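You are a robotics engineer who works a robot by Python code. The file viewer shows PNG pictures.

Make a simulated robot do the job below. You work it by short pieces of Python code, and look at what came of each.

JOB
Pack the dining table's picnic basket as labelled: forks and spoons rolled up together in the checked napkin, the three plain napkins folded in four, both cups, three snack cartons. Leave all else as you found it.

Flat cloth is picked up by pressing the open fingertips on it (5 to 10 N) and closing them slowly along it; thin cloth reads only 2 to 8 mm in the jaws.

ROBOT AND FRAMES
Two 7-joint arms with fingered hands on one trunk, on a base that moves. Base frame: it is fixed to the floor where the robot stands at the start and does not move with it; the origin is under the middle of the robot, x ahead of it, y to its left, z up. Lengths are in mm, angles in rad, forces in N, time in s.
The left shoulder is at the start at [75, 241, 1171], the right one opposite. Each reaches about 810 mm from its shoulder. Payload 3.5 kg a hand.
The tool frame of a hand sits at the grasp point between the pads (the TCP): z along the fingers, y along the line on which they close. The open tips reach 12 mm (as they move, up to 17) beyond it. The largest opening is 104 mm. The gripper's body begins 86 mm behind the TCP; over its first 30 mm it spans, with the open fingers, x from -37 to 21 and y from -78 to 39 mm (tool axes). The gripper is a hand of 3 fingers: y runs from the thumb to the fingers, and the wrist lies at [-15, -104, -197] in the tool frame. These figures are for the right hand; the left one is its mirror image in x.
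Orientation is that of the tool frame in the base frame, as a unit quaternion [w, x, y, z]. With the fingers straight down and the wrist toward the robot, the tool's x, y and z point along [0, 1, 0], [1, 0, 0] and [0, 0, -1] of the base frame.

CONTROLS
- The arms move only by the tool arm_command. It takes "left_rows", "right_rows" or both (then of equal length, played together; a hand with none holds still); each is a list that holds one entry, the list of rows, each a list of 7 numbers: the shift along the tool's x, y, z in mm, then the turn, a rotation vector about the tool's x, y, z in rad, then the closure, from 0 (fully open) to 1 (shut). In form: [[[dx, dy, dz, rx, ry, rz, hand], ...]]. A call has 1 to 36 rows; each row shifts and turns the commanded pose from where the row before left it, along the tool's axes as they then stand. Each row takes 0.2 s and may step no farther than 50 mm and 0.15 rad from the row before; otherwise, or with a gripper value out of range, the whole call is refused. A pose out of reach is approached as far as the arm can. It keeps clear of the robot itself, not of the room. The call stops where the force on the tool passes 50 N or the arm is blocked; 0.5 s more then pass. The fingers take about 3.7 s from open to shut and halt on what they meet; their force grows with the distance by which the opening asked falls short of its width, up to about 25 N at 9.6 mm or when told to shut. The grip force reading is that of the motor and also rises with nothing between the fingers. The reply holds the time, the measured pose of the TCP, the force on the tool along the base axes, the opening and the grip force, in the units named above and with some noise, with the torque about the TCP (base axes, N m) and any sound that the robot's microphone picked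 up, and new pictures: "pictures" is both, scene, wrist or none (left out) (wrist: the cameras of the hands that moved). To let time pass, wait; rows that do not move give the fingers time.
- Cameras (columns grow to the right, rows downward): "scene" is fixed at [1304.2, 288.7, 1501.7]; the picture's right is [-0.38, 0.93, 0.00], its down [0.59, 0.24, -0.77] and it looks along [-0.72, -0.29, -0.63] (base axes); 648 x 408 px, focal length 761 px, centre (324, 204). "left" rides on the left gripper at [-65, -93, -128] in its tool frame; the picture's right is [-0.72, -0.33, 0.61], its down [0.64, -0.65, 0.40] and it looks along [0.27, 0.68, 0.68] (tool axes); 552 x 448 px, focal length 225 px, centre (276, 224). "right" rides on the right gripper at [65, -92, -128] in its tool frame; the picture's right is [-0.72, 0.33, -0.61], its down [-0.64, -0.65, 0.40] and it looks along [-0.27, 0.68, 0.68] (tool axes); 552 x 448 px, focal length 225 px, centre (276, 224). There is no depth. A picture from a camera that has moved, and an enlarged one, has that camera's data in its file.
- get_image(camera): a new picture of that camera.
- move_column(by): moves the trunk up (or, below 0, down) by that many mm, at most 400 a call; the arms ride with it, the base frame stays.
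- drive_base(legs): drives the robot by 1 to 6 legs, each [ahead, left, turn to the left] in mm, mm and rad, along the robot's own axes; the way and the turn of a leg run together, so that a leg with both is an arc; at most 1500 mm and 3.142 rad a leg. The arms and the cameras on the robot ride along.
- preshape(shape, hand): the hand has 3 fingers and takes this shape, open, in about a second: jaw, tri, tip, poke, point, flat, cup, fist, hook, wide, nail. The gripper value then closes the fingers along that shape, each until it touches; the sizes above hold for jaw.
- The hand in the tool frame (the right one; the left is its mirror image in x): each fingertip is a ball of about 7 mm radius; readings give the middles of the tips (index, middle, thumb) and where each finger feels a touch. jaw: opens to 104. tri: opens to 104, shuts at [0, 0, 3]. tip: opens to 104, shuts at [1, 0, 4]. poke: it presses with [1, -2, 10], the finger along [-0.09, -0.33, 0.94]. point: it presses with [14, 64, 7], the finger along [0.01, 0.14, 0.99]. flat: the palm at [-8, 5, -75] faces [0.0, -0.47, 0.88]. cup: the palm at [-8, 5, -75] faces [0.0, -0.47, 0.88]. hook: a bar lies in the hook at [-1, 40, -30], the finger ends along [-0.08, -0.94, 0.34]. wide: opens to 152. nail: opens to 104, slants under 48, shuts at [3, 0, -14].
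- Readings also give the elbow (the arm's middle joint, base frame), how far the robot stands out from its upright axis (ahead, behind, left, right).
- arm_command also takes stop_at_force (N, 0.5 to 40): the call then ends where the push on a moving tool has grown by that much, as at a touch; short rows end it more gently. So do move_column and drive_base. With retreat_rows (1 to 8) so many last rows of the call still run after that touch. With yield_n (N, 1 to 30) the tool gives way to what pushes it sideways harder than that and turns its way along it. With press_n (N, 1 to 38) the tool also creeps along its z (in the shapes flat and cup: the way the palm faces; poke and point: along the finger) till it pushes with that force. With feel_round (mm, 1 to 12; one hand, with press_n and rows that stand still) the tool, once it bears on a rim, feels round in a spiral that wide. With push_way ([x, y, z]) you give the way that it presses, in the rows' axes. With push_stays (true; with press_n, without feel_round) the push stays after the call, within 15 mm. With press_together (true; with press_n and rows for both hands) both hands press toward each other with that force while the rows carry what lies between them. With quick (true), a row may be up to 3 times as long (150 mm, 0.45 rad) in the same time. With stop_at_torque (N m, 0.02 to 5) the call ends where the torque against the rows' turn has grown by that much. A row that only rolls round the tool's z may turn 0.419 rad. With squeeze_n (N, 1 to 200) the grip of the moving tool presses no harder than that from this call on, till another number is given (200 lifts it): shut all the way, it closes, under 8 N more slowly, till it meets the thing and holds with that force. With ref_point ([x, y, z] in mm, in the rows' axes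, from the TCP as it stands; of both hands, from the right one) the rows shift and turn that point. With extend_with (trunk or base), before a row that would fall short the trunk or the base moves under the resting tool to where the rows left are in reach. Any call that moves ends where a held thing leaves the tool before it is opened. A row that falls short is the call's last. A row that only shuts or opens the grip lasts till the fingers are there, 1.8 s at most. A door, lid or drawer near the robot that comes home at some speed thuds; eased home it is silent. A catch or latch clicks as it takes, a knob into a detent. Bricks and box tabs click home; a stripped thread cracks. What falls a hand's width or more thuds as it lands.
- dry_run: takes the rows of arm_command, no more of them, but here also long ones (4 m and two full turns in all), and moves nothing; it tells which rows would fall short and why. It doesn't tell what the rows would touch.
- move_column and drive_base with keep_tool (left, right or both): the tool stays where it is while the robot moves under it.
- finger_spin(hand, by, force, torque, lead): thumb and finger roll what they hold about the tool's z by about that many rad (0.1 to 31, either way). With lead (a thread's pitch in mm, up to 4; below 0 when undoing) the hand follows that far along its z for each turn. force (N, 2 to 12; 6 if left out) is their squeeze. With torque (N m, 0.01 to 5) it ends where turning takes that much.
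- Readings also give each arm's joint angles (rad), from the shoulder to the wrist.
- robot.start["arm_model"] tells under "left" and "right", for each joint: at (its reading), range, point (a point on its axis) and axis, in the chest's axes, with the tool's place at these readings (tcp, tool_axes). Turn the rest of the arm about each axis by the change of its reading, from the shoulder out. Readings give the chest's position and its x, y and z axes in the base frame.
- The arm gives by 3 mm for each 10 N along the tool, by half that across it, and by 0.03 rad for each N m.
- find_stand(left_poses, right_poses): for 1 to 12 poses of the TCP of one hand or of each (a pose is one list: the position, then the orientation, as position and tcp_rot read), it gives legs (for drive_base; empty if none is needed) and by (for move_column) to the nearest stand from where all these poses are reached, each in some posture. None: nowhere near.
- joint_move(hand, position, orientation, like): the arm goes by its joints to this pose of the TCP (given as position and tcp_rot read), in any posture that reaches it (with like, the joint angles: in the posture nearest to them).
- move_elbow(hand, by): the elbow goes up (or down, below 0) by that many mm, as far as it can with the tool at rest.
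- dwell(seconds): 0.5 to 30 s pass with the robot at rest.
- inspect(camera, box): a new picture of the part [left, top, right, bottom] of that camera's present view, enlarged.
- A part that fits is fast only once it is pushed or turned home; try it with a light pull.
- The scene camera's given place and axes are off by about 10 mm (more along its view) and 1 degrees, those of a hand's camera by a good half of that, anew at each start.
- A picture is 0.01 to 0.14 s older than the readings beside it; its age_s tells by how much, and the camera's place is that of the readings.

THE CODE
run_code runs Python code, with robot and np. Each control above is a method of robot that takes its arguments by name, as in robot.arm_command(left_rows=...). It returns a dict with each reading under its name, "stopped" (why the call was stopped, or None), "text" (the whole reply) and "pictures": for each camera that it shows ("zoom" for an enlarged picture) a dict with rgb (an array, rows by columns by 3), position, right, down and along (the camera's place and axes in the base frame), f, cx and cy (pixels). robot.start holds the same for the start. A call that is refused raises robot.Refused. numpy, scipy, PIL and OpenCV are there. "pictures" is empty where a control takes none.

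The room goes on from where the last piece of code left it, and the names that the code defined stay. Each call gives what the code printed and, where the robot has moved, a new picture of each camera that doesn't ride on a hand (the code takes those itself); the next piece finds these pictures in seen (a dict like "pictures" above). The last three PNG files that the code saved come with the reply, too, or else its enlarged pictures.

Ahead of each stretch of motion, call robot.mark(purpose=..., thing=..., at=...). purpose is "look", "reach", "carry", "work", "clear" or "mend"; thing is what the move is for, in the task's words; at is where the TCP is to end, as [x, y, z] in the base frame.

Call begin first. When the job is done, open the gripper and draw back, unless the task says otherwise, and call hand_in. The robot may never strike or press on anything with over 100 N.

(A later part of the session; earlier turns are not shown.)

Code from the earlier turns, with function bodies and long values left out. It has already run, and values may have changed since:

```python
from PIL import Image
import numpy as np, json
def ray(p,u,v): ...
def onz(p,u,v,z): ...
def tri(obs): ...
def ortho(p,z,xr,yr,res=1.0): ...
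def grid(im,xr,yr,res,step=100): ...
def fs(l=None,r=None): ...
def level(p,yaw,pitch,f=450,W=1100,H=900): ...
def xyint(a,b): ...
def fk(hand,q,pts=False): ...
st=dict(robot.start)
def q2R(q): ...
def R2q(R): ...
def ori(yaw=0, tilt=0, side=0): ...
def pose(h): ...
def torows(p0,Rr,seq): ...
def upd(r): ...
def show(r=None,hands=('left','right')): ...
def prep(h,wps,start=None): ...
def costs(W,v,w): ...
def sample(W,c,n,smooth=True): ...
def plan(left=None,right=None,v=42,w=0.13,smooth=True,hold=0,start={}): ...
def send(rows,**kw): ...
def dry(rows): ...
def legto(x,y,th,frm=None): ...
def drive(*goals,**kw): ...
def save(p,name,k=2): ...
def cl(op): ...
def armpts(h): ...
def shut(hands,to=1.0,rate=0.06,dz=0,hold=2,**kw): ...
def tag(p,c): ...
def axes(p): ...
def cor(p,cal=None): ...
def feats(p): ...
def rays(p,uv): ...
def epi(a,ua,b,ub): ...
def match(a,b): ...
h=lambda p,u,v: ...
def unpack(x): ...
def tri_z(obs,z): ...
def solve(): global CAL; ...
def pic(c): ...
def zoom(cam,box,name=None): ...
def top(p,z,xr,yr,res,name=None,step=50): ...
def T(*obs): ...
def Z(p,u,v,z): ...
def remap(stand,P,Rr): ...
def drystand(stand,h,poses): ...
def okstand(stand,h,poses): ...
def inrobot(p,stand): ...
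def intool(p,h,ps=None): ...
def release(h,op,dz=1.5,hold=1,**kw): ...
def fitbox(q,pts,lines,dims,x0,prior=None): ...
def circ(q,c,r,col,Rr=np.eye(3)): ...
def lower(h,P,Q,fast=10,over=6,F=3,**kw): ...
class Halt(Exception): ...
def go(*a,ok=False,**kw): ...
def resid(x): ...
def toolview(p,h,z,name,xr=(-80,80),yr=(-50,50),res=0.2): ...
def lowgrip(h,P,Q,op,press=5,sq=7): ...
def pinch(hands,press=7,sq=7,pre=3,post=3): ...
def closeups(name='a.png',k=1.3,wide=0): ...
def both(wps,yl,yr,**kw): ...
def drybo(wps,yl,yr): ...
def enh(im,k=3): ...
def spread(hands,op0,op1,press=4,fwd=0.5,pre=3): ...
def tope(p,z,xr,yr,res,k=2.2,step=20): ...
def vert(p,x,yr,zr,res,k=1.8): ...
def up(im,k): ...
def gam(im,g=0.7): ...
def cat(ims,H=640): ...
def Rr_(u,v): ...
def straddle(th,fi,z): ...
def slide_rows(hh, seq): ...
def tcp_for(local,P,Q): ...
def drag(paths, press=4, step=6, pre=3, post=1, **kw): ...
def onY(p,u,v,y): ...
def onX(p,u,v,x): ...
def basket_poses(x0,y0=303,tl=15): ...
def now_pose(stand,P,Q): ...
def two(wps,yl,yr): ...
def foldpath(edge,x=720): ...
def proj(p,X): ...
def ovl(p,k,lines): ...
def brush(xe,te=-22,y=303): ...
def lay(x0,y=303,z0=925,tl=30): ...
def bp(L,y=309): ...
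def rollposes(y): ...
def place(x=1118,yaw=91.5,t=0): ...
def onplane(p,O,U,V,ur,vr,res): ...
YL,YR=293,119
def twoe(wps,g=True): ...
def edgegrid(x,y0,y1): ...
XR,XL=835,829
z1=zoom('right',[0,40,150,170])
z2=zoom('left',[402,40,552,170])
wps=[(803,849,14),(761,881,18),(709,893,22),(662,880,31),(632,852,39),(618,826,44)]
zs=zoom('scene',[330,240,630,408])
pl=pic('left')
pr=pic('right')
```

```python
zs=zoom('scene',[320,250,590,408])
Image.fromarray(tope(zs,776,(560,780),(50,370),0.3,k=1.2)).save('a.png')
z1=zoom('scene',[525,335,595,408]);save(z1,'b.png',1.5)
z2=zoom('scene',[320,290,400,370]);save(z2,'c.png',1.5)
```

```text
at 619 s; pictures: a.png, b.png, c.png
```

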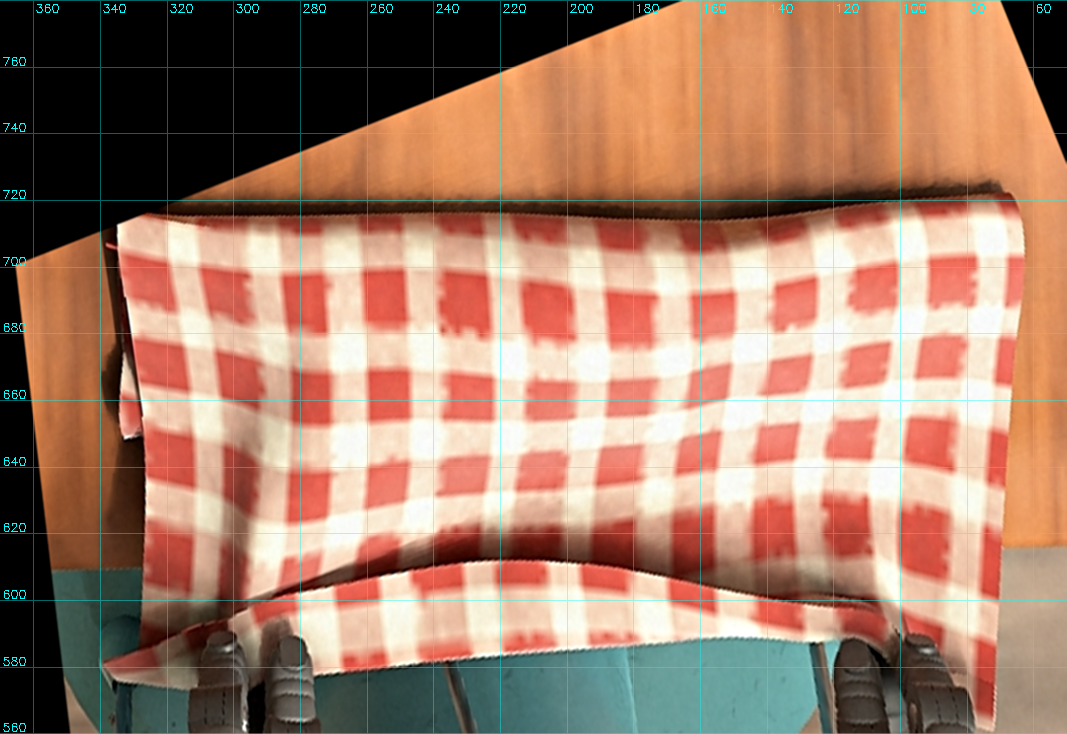

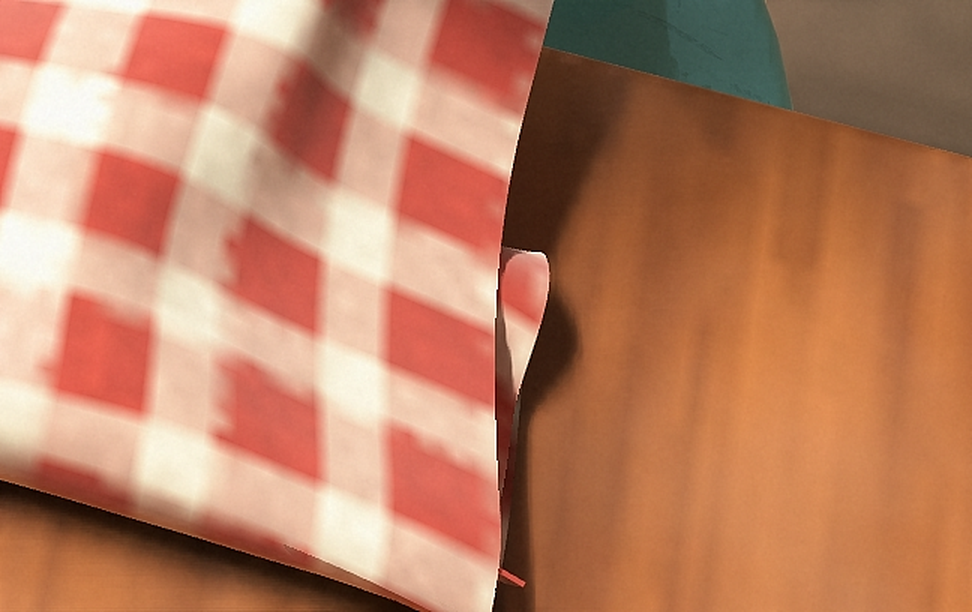

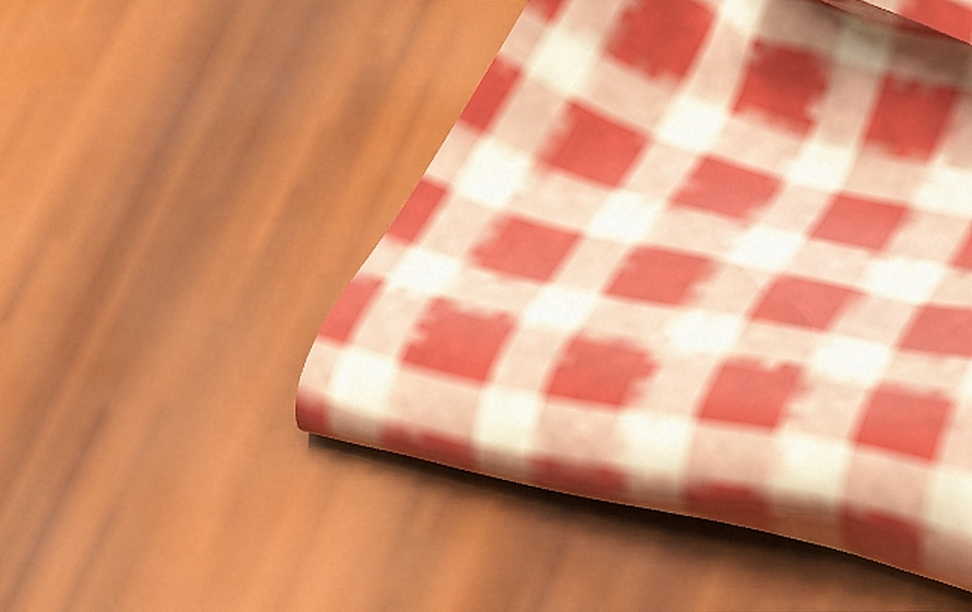

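```python
r=go(left=[([609,YL,806],ori(0,47)),([607,YL,795],ori(0,48))],right=[([610,YR,807],ori(0,47)),([607,YR,795],ori(0,48))],v=7,stop_at_force=5,ok=True)
robot.mark(purpose='clear',thing='checked napkin, far flap',at=[590,YR,815])
rows={}
for hh in ('left','right'):
    p,Rr=pose(hh);rows[hh]=torows(p,Rr,[(p+[-1,0,3],Rr,cl(18)),(p+[-2,0,4],Rr,cl(18))])
r=send(rows);show(r)
r=go(left=[([592,YL,812],ori(0,46),cl(20)),([600,YL+20,850],ori(-10,38),cl(22)),([660,400,885],ori(-50,30),cl(22)),([720,440,880],ori(-75,30),cl(22))],
     right=[([592,YR,812],ori(0,46),cl(20)),([602,YR,845],ori(0,36),cl(30)),([650,YR+20,865],ori(0,15),cl(50)),([686,175,860],ori(0,2),cl(60))],v=30)
zs=zoom('scene',[320,250,590,408]);save(zs,'a.png',1.6)
pl=pic('left');pr=pic('right');save(pr,'b.png',1.6);save(pl,'c.png',1.6)
```

```text
* left joints allow a turn about the tool's z of : [5.236, -1.571]
 * right joints allow a turn about the tool's z of : [1.396, -5.236]
L p [607.1, 292.5, 794.9] z [ 0.74  0.   -0.67] y [ 0.67 -0.    0.74] F [3.3, -4.9, -1.3] op 0.0 gf 6.7 elb [320.0, 572.0, 908.0] q [0.42, 0.52, -1.36, 1.91, -1.14, -1.34, 1.67]
R p [607.4, 118.7, 795.3] z [ 0.74  0.   -0.67] y [0.67 0.   0.74] F [-0.1, 0.1, -1.9] op 0.0 gf 6.3 elb [302.0, -157.0, 903.0] q [0.37, 0.5, -1.3, 1.9, -1.17, -1.27, 1.64]
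base [161.7, 207.7, -0.016] chest [218.9, 206.1, 1175.5] [ 0.988 -0.012 -0.153] t 621.3
 * left joints allow a turn about the tool's z of : [5.236, -1.571]
 * right joints allow a turn about the tool's z of : [1.396, -5.236]
L p [605.7, 292.9, 798.8] z [ 0.74  0.   -0.67] y [ 0.67 -0.    0.74] F [3.0, -4.6, -2.2] op 17.0 gf 0.1 elb [320.0, 573.0, 909.0] q [0.42, 0.53, -1.36, 1.93, -1.14, -1.34, 1.66]
R p [604.9, 118.8, 799.4] z [ 0.74  0.   -0.67] y [0.67 0.   0.74] F [-0.1, 0.4, -3.0] op 17.3 gf 0.1 elb [301.0, -158.0, 903.0] q [0.37, 0.51, -1.3, 1.92, -1.16, -1.27, 1.62]
base [161.7, 207.7, -0.016] chest [218.9, 206.1, 1175.5] [ 0.988 -0.012 -0.153] t 622.2
 * left joints allow a turn about the tool's z of : [6.283, -4.363]
 * right joints allow a turn about the tool's z of : [0.873, -2.618]
L p [719.0, 440.3, 881.0] z [ 0.13 -0.49 -0.86] y [ 0.22 -0.83  0.51] F [-0.5, -2.8, 1.1] op 22.1 gf 0.1 elb [438.0, 671.0, 1123.0] q [1.52, 0.94, -1.86, 1.21, -0.11, 0.92, 1.26]
R p [686.0, 174.5, 860.7] z [ 0.04  0.01 -1.  ] y [ 1.   -0.01  0.04] F [-1.1, 0.1, -0.7] op 59.2 gf 0.1 elb [434.0, -58.0, 945.0] q [0.81, 0.14, -0.89, 1.79, 0.08, -1.66, 0.9]
base [161.6, 207.7, -0.016] chest [218.7, 206.1, 1175.8] [ 0.988 -0.012 -0.153] t 625.5
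at 626 s; pictures: scene, a.png, b.png, c.png
```

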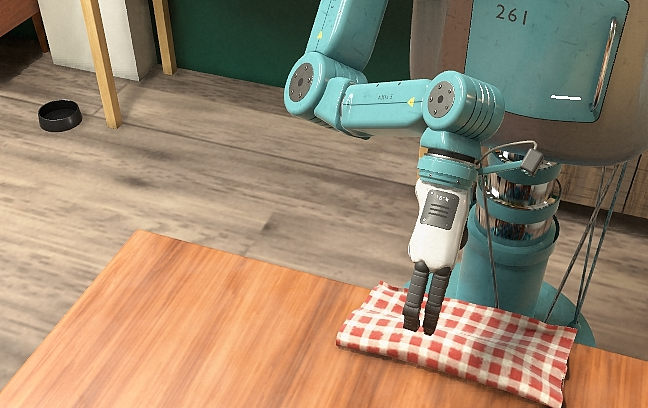

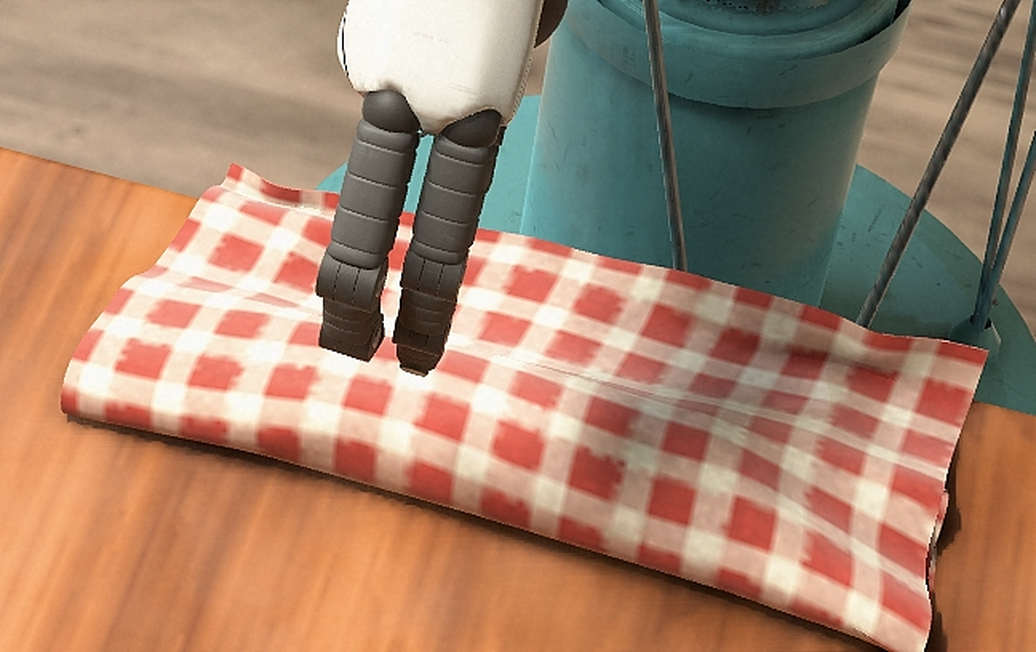

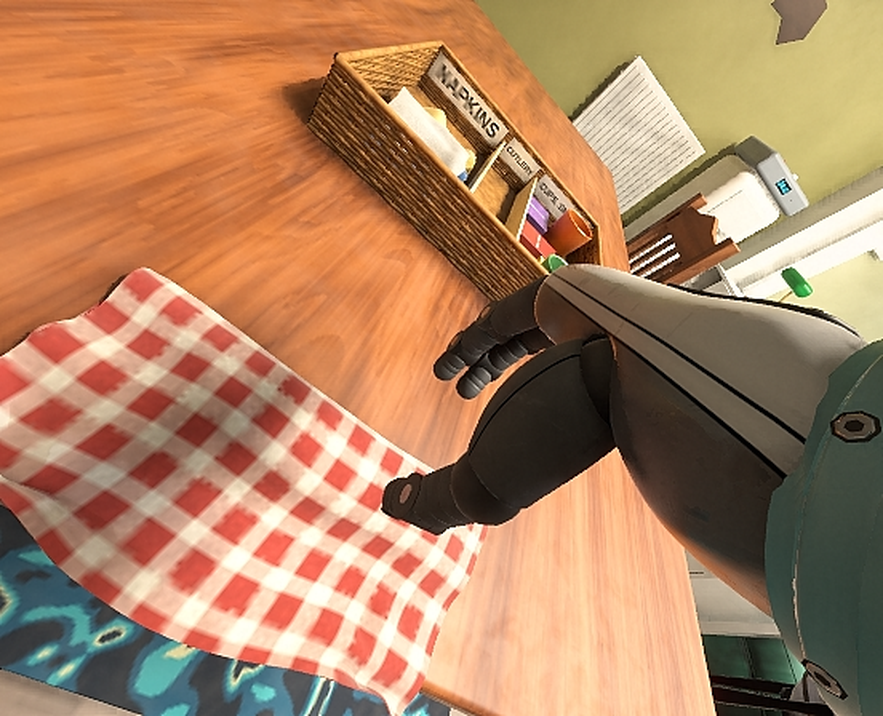

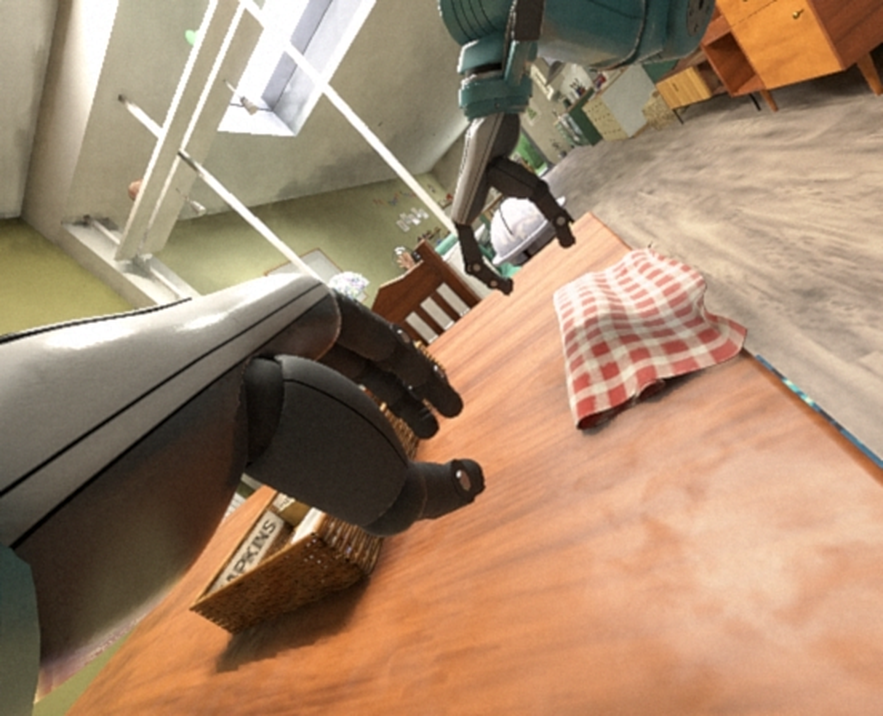

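```python
zl=zoom('left',[335,140,480,280]);save(zl,'a.png',1.7)
Image.fromarray(np.hstack([tope(zs,776,(560,760),(50,370),0.5,k=1.0),tope(pr,776,(560,760),(50,370),0.5,k=1.0)])).save('b.png')
Image.fromarray(np.hstack([tope(zs,794,(560,760),(50,370),0.5,k=1.0),tope(pr,794,(560,760),(50,370),0.5,k=1.0)])).save('c.png')
```

```text
at 626 s; pictures: a.png, b.png, c.png
```

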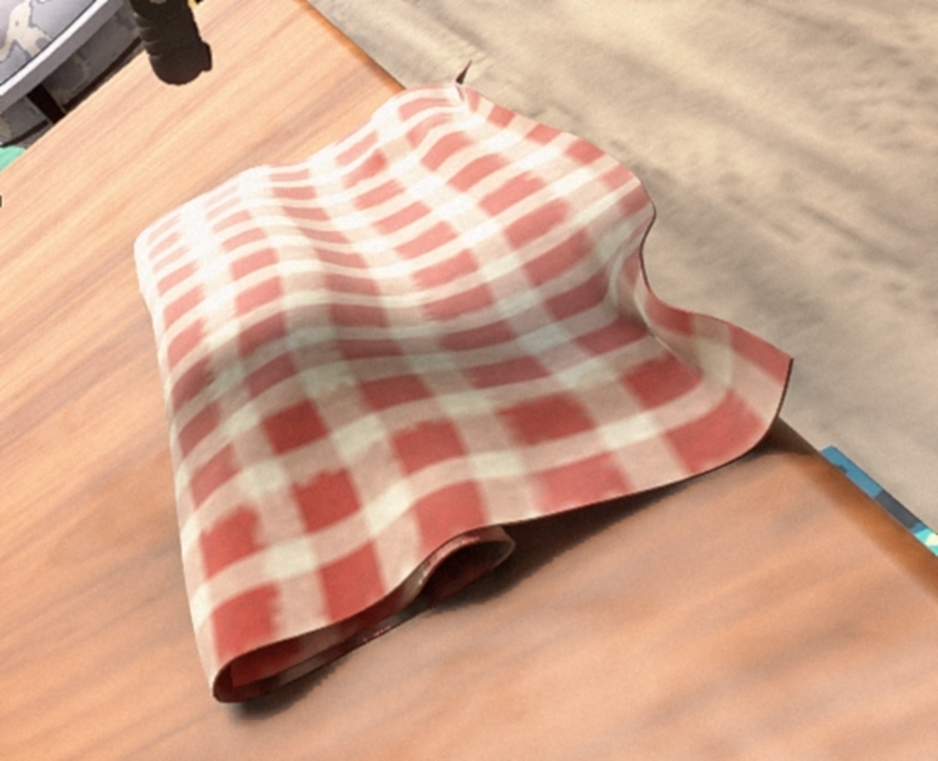

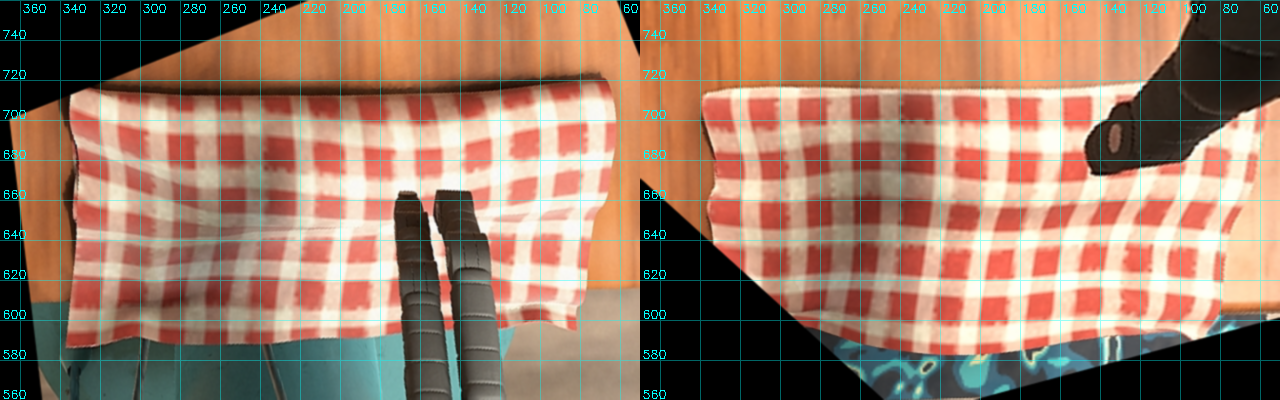

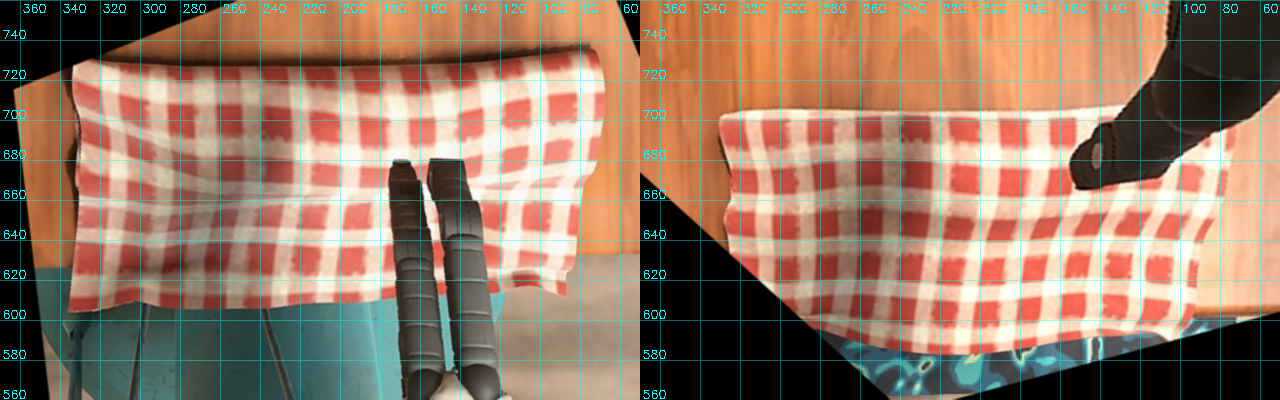

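```python
robot.mark(purpose='reach',thing='forks and spoons rolled in the checked napkin',at=[685,207,786])
r=go(right=[([685,203,830],ori(1,0),cl(61)),([685,207,806],ori(1,0),cl(61))],v=16)
r=go(right=[([685,207,786],ori(1,0),cl(61))],v=5,stop_at_force=5,ok=True)
zs=zoom('scene',[320,250,590,408]);zl=zoom('left',[335,120,480,280])
save(zs,'a.png',1.6);save(zl,'b.png',1.6)
pr=pic('right');save(pr,'c.png',1.6)
```

```text
* right joints allow a turn about the tool's z of : [1.047, -2.269]
R p [684.6, 206.8, 805.3] z [-0. -0. -1.] y [ 1.    0.02 -0.  ] F [-0.8, 0.1, 0.2] op 60.5 gf 0.2 elb [425.0, -33.0, 936.0] q [0.78, 0.06, -0.95, 1.6, 0.03, -1.52, 0.92]
base [161.7, 207.7, -0.016] chest [218.7, 206.1, 1175.8] [ 0.988 -0.012 -0.153] t 627.4
 * right joints allow a turn about the tool's z of : [1.047, -2.094]
R p [685.0, 206.9, 786.9] z [ 0. -0. -1.] y [ 1.    0.02 -0.  ] F [-0.6, -0.1, -0.1] op 60.5 gf 0.1 elb [420.0, -33.0, 932.0] q [0.75, 0.06, -0.96, 1.56, 0.01, -1.47, 0.94]
base [161.7, 207.7, -0.016] chest [218.8, 206.1, 1175.8] [ 0.988 -0.012 -0.153] t 629.0
at 629 s; pictures: scene, a.png, b.png, c.png
```

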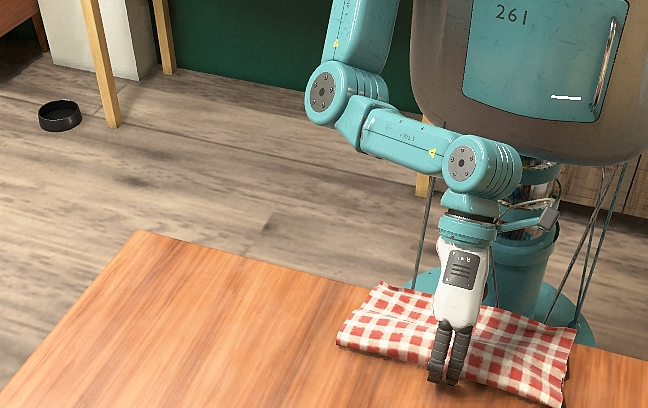

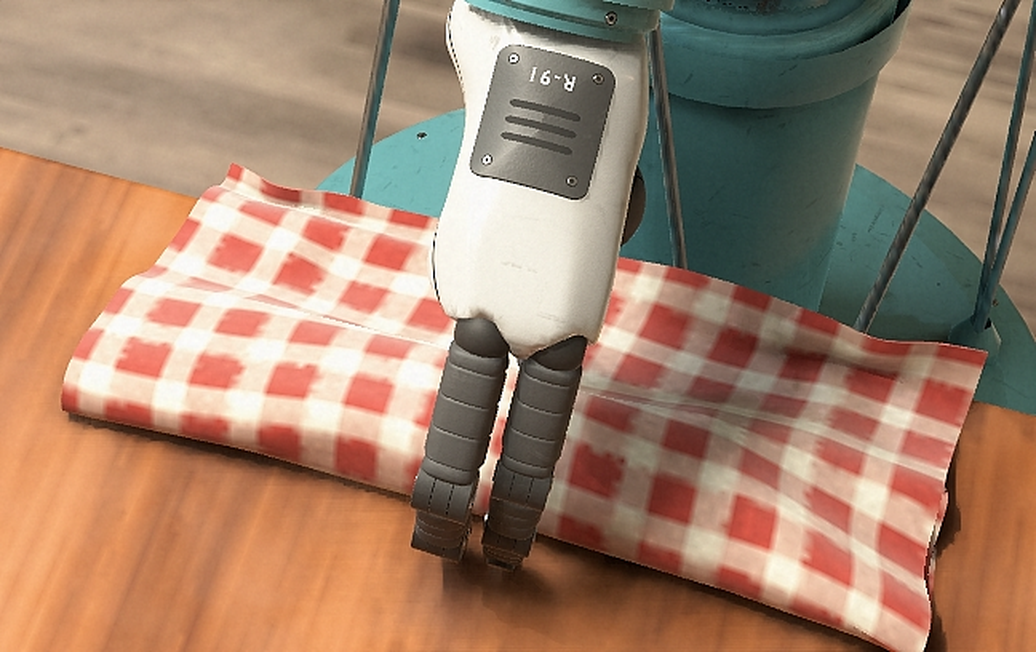

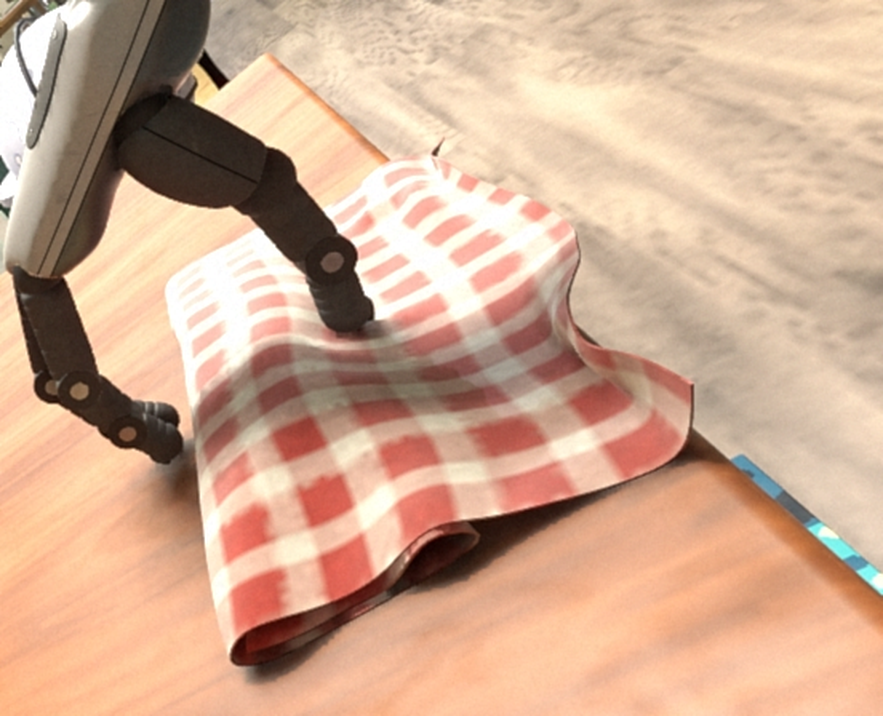

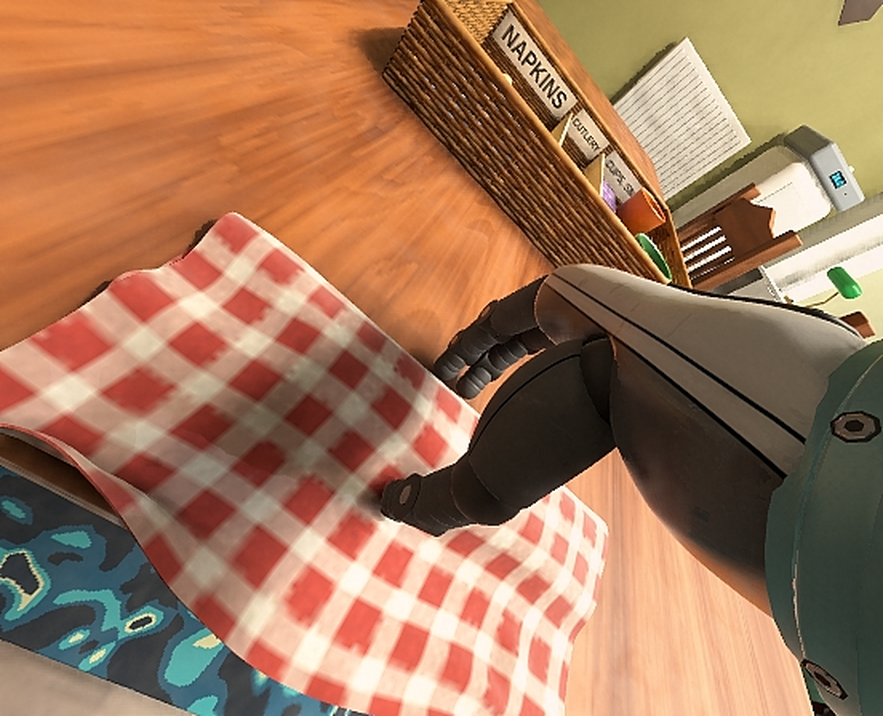

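```python
r=shut(('right',),to=cl(18),rate=0.06,dz=-1.5,hold=3,squeeze_n=10)
zs=zoom('scene',[320,250,590,408]);zl=zoom('left',[335,120,480,280])
save(zs,'a.png',1.6);save(zl,'b.png',1.6)
pr=pic('right');save(pr,'c.png',1.6);print(r.get('right_touch'))
```

```text
* left_mean force : [-0.32, -2.8, 1.1]
 * right_mean force : [-0.46, -0.51, 1.16]
 * right_touch : [[5.6, 15.6, 4.5], None, [-0.2, -16.6, 4.0]]
 * right joints allow a turn about the tool's z of : [1.047, -2.094]
R p [684.9, 207.1, 785.5] z [-0. -0. -1.] y [ 1.    0.02 -0.  ] F [-0.9, -0.8, 1.7] op 31.6 gf 10.2 elb [420.0, -33.0, 932.0] q [0.75, 0.06, -0.96, 1.56, 0.01, -1.46, 0.94]
base [161.6, 207.7, -0.016] chest [218.6, 206.1, 1175.8] [ 0.988 -0.012 -0.153] t 631.9
right tips [[5.6, 21.5, 4.0], [-10.8, 24.1, 3.8], [0.1, -22.7, 2.7]]
[[5.6, 15.6, 4.5], None, [-0.2, -16.6, 4.0]]
at 633 s; pictures: scene, a.png, b.png, c.png
```

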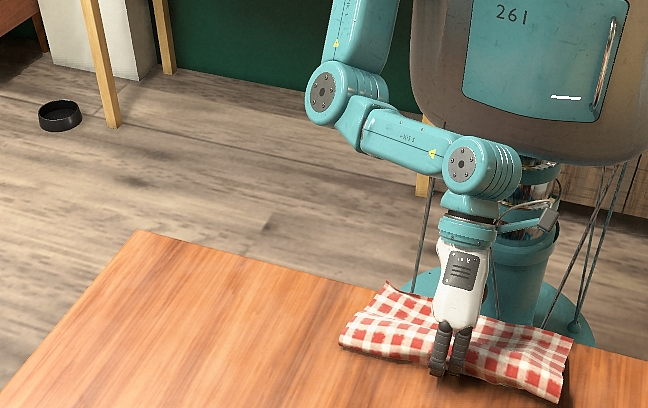

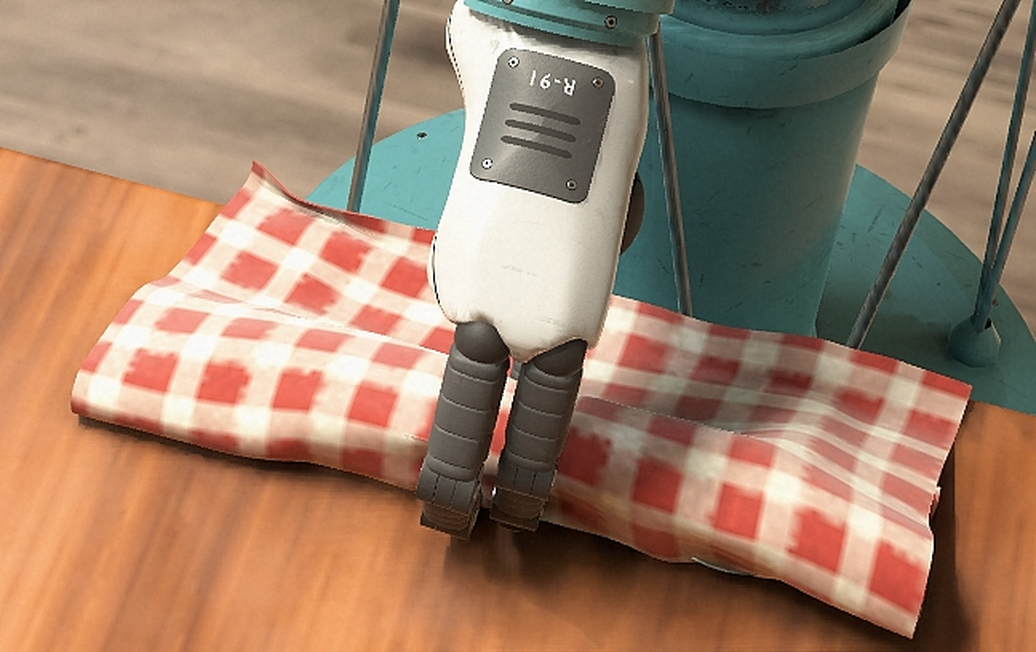

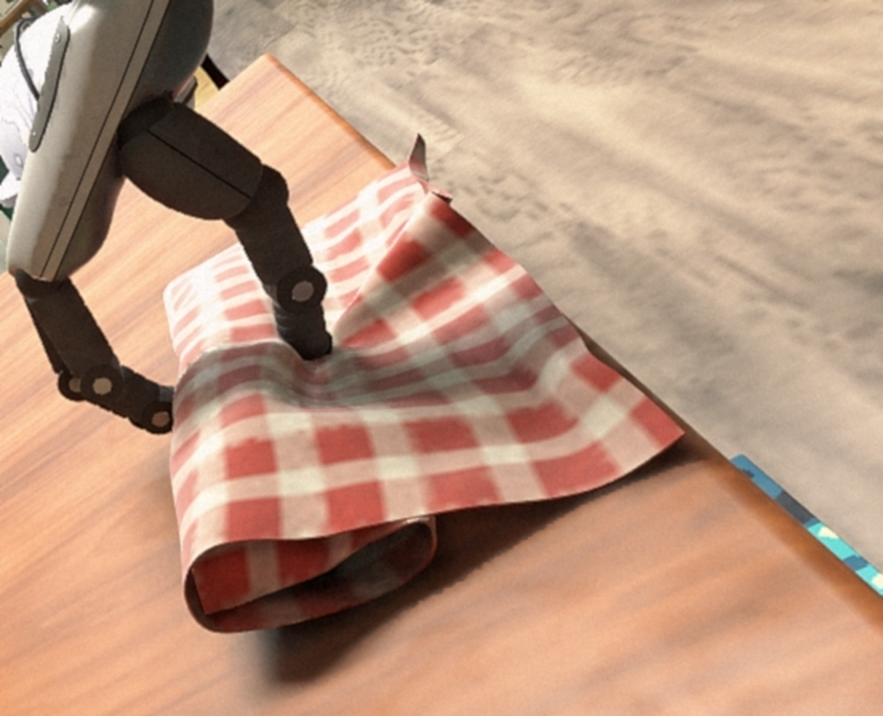

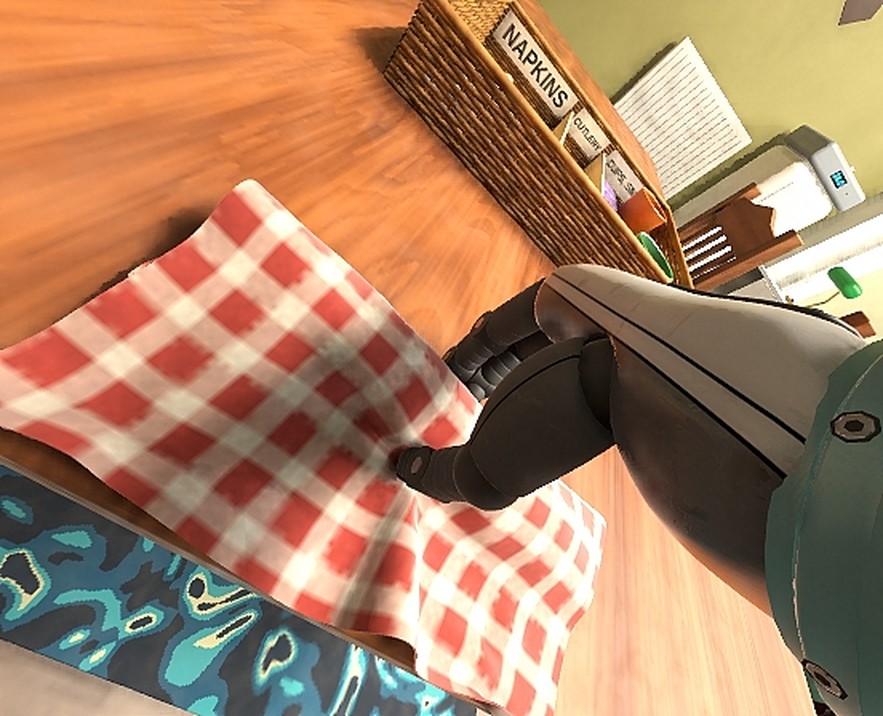

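```python
z1=zoom('scene',[465,355,565,408]);save(z1,'a.png',1.8)
z2=zoom('left',[355,215,425,280]);save(z2,'b.png',1.7)
print(Z(zs,720/1.6,567/1.6,775))
```

```text
[703.3 273.3 775. ]
at 637 s; pictures: a.png, b.png
```

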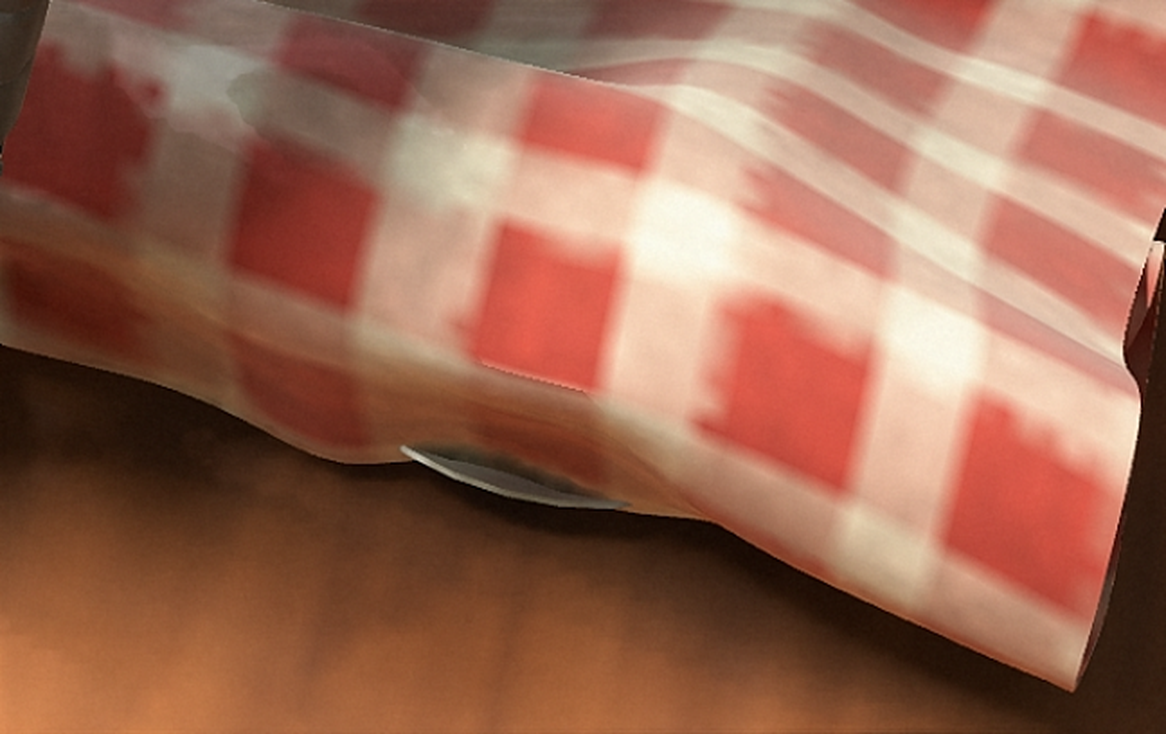

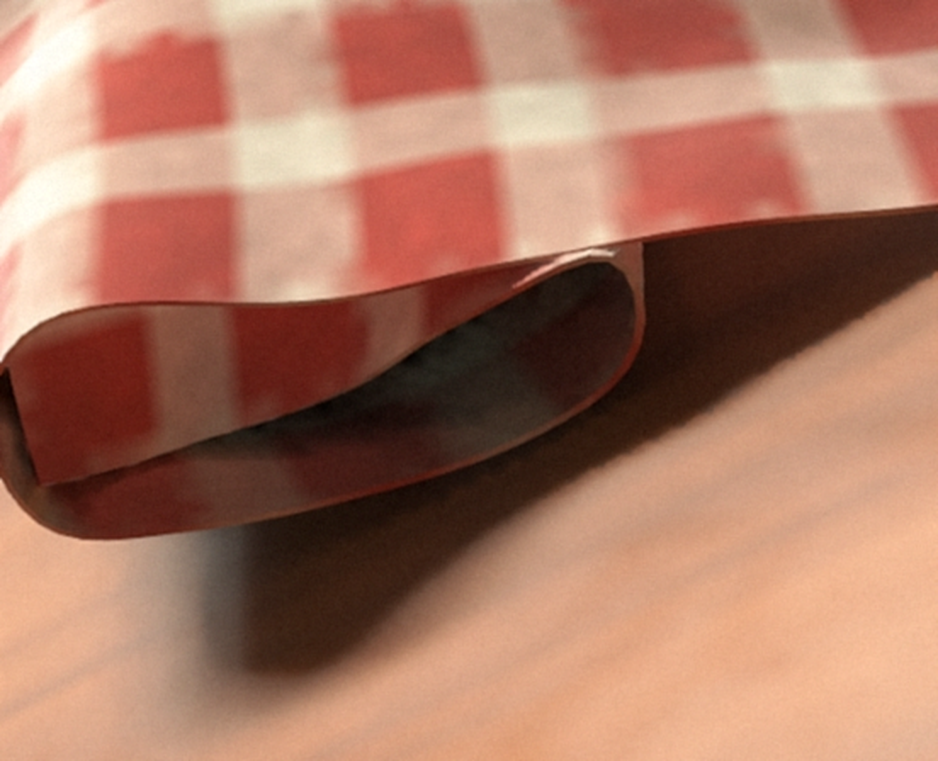

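```python
robot.mark(purpose='carry',thing='forks and spoons rolled in the checked napkin, to CUTLERY',at=[1118,184,820])
r=go(right=[([687,207,800],ori(1,0)),([700,207,835],ori(1,0)),([715,207,865],ori(1,0))],v=9)
zs=zoom('scene',[320,200,620,408]);zl=zoom('left',[290,70,450,250])
save(zs,'a.png',1.6);save(zl,'b.png',1.7)
pr=pic('right');save(pr,'c.png',1.6);print(r.get('right_touch'),st['right_fingertips'])
```

```text
* right joints allow a turn about the tool's z of : [1.222, -2.094]
R p [715.3, 206.3, 864.5] z [-0. -0. -1.] y [ 1.    0.02 -0.  ] F [0.6, -0.3, -1.6] op 15.3 gf 1.0 elb [456.0, -22.0, 965.0] q [0.91, 0.02, -0.88, 1.57, 0.11, -1.61, 0.86]
base [161.7, 207.7, -0.016] chest [218.8, 206.0, 1176.0] [ 0.988 -0.012 -0.153] t 640.0
None [[6.5, 13.8, 3.9], [-11.0, 16.1, 3.8], [0.2, -15.6, 3.2]]
at 641 s; pictures: scene, a.png, b.png, c.png
```

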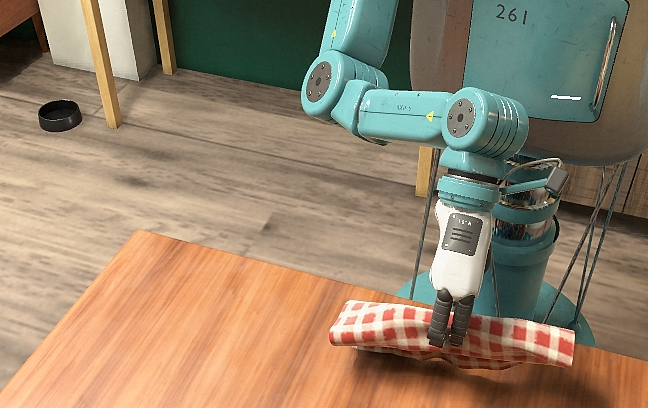

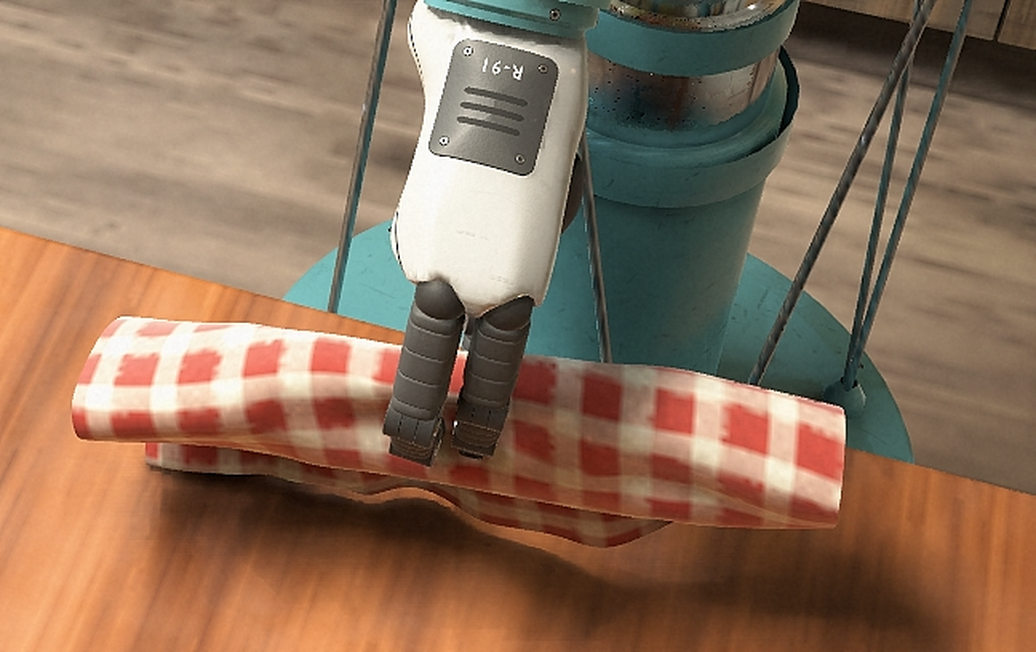

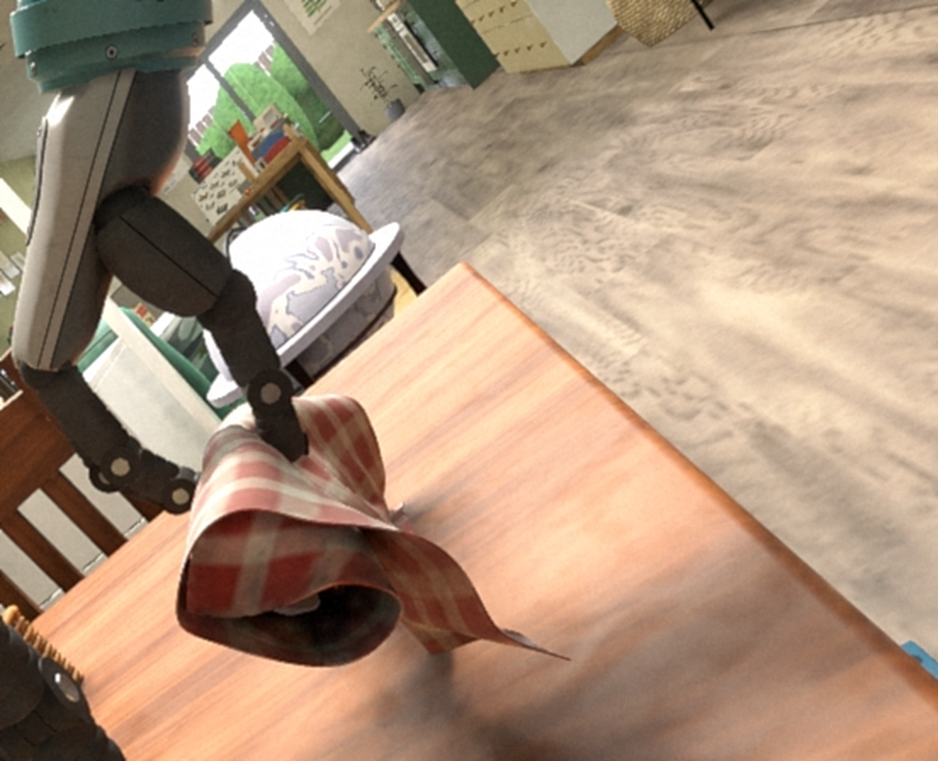

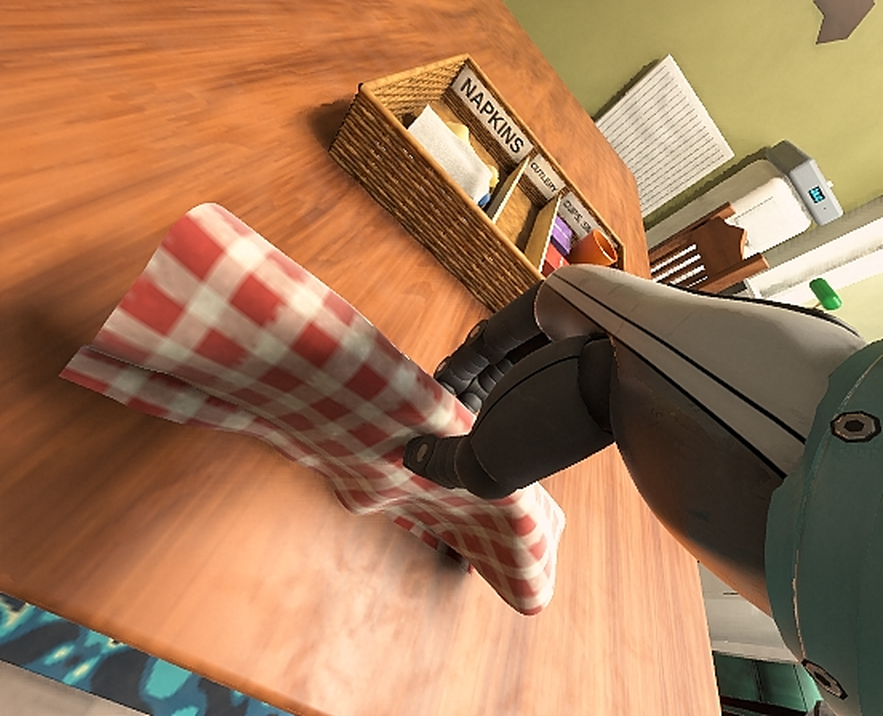

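```python
robot.mark(purpose='mend',thing='forks and spoons rolled in the checked napkin, firm the grip',at=[715,207,865])
r=send({'right':[[0,0,0,0,0,0,1.0]]*3},squeeze_n=10);show(r,['right']);print(r.get('right_touch'),st['right_fingertips'])
zs=zoom('scene',[320,200,620,408]);zl=zoom('left',[290,70,450,250])
save(zs,'a.png',1.6);save(zl,'b.png',1.7)
pr=pic('right');save(pr,'c.png',1.6)
```

```text
* left_mean force : [-0.61, -3.23, 0.97]
 * right_mean force : [0.32, -0.25, -1.65]
 * right_touch : [[4.9, 7.8, 1.2], None, None]
 * right joints allow a turn about the tool's z of : [1.222, -2.094]
R p [715.3, 206.2, 864.3] z [-0. -0. -1.] y [ 1.    0.02 -0.  ] F [0.5, -0.2, -1.6] op 13.3 gf 9.9 elb [456.0, -22.0, 965.0] q [0.91, 0.02, -0.88, 1.57, 0.11, -1.61, 0.86]
base [161.7, 207.7, -0.016] chest [218.8, 206.1, 1176.0] [ 0.988 -0.012 -0.153] t 641.9
[[4.9, 7.8, 1.2], None, None] [[6.6, 13.1, 4.1], [-11.0, 14.8, 3.8], [0.6, -12.4, 0.9]]
at 643 s; pictures: scene, a.png, b.png, c.png
```

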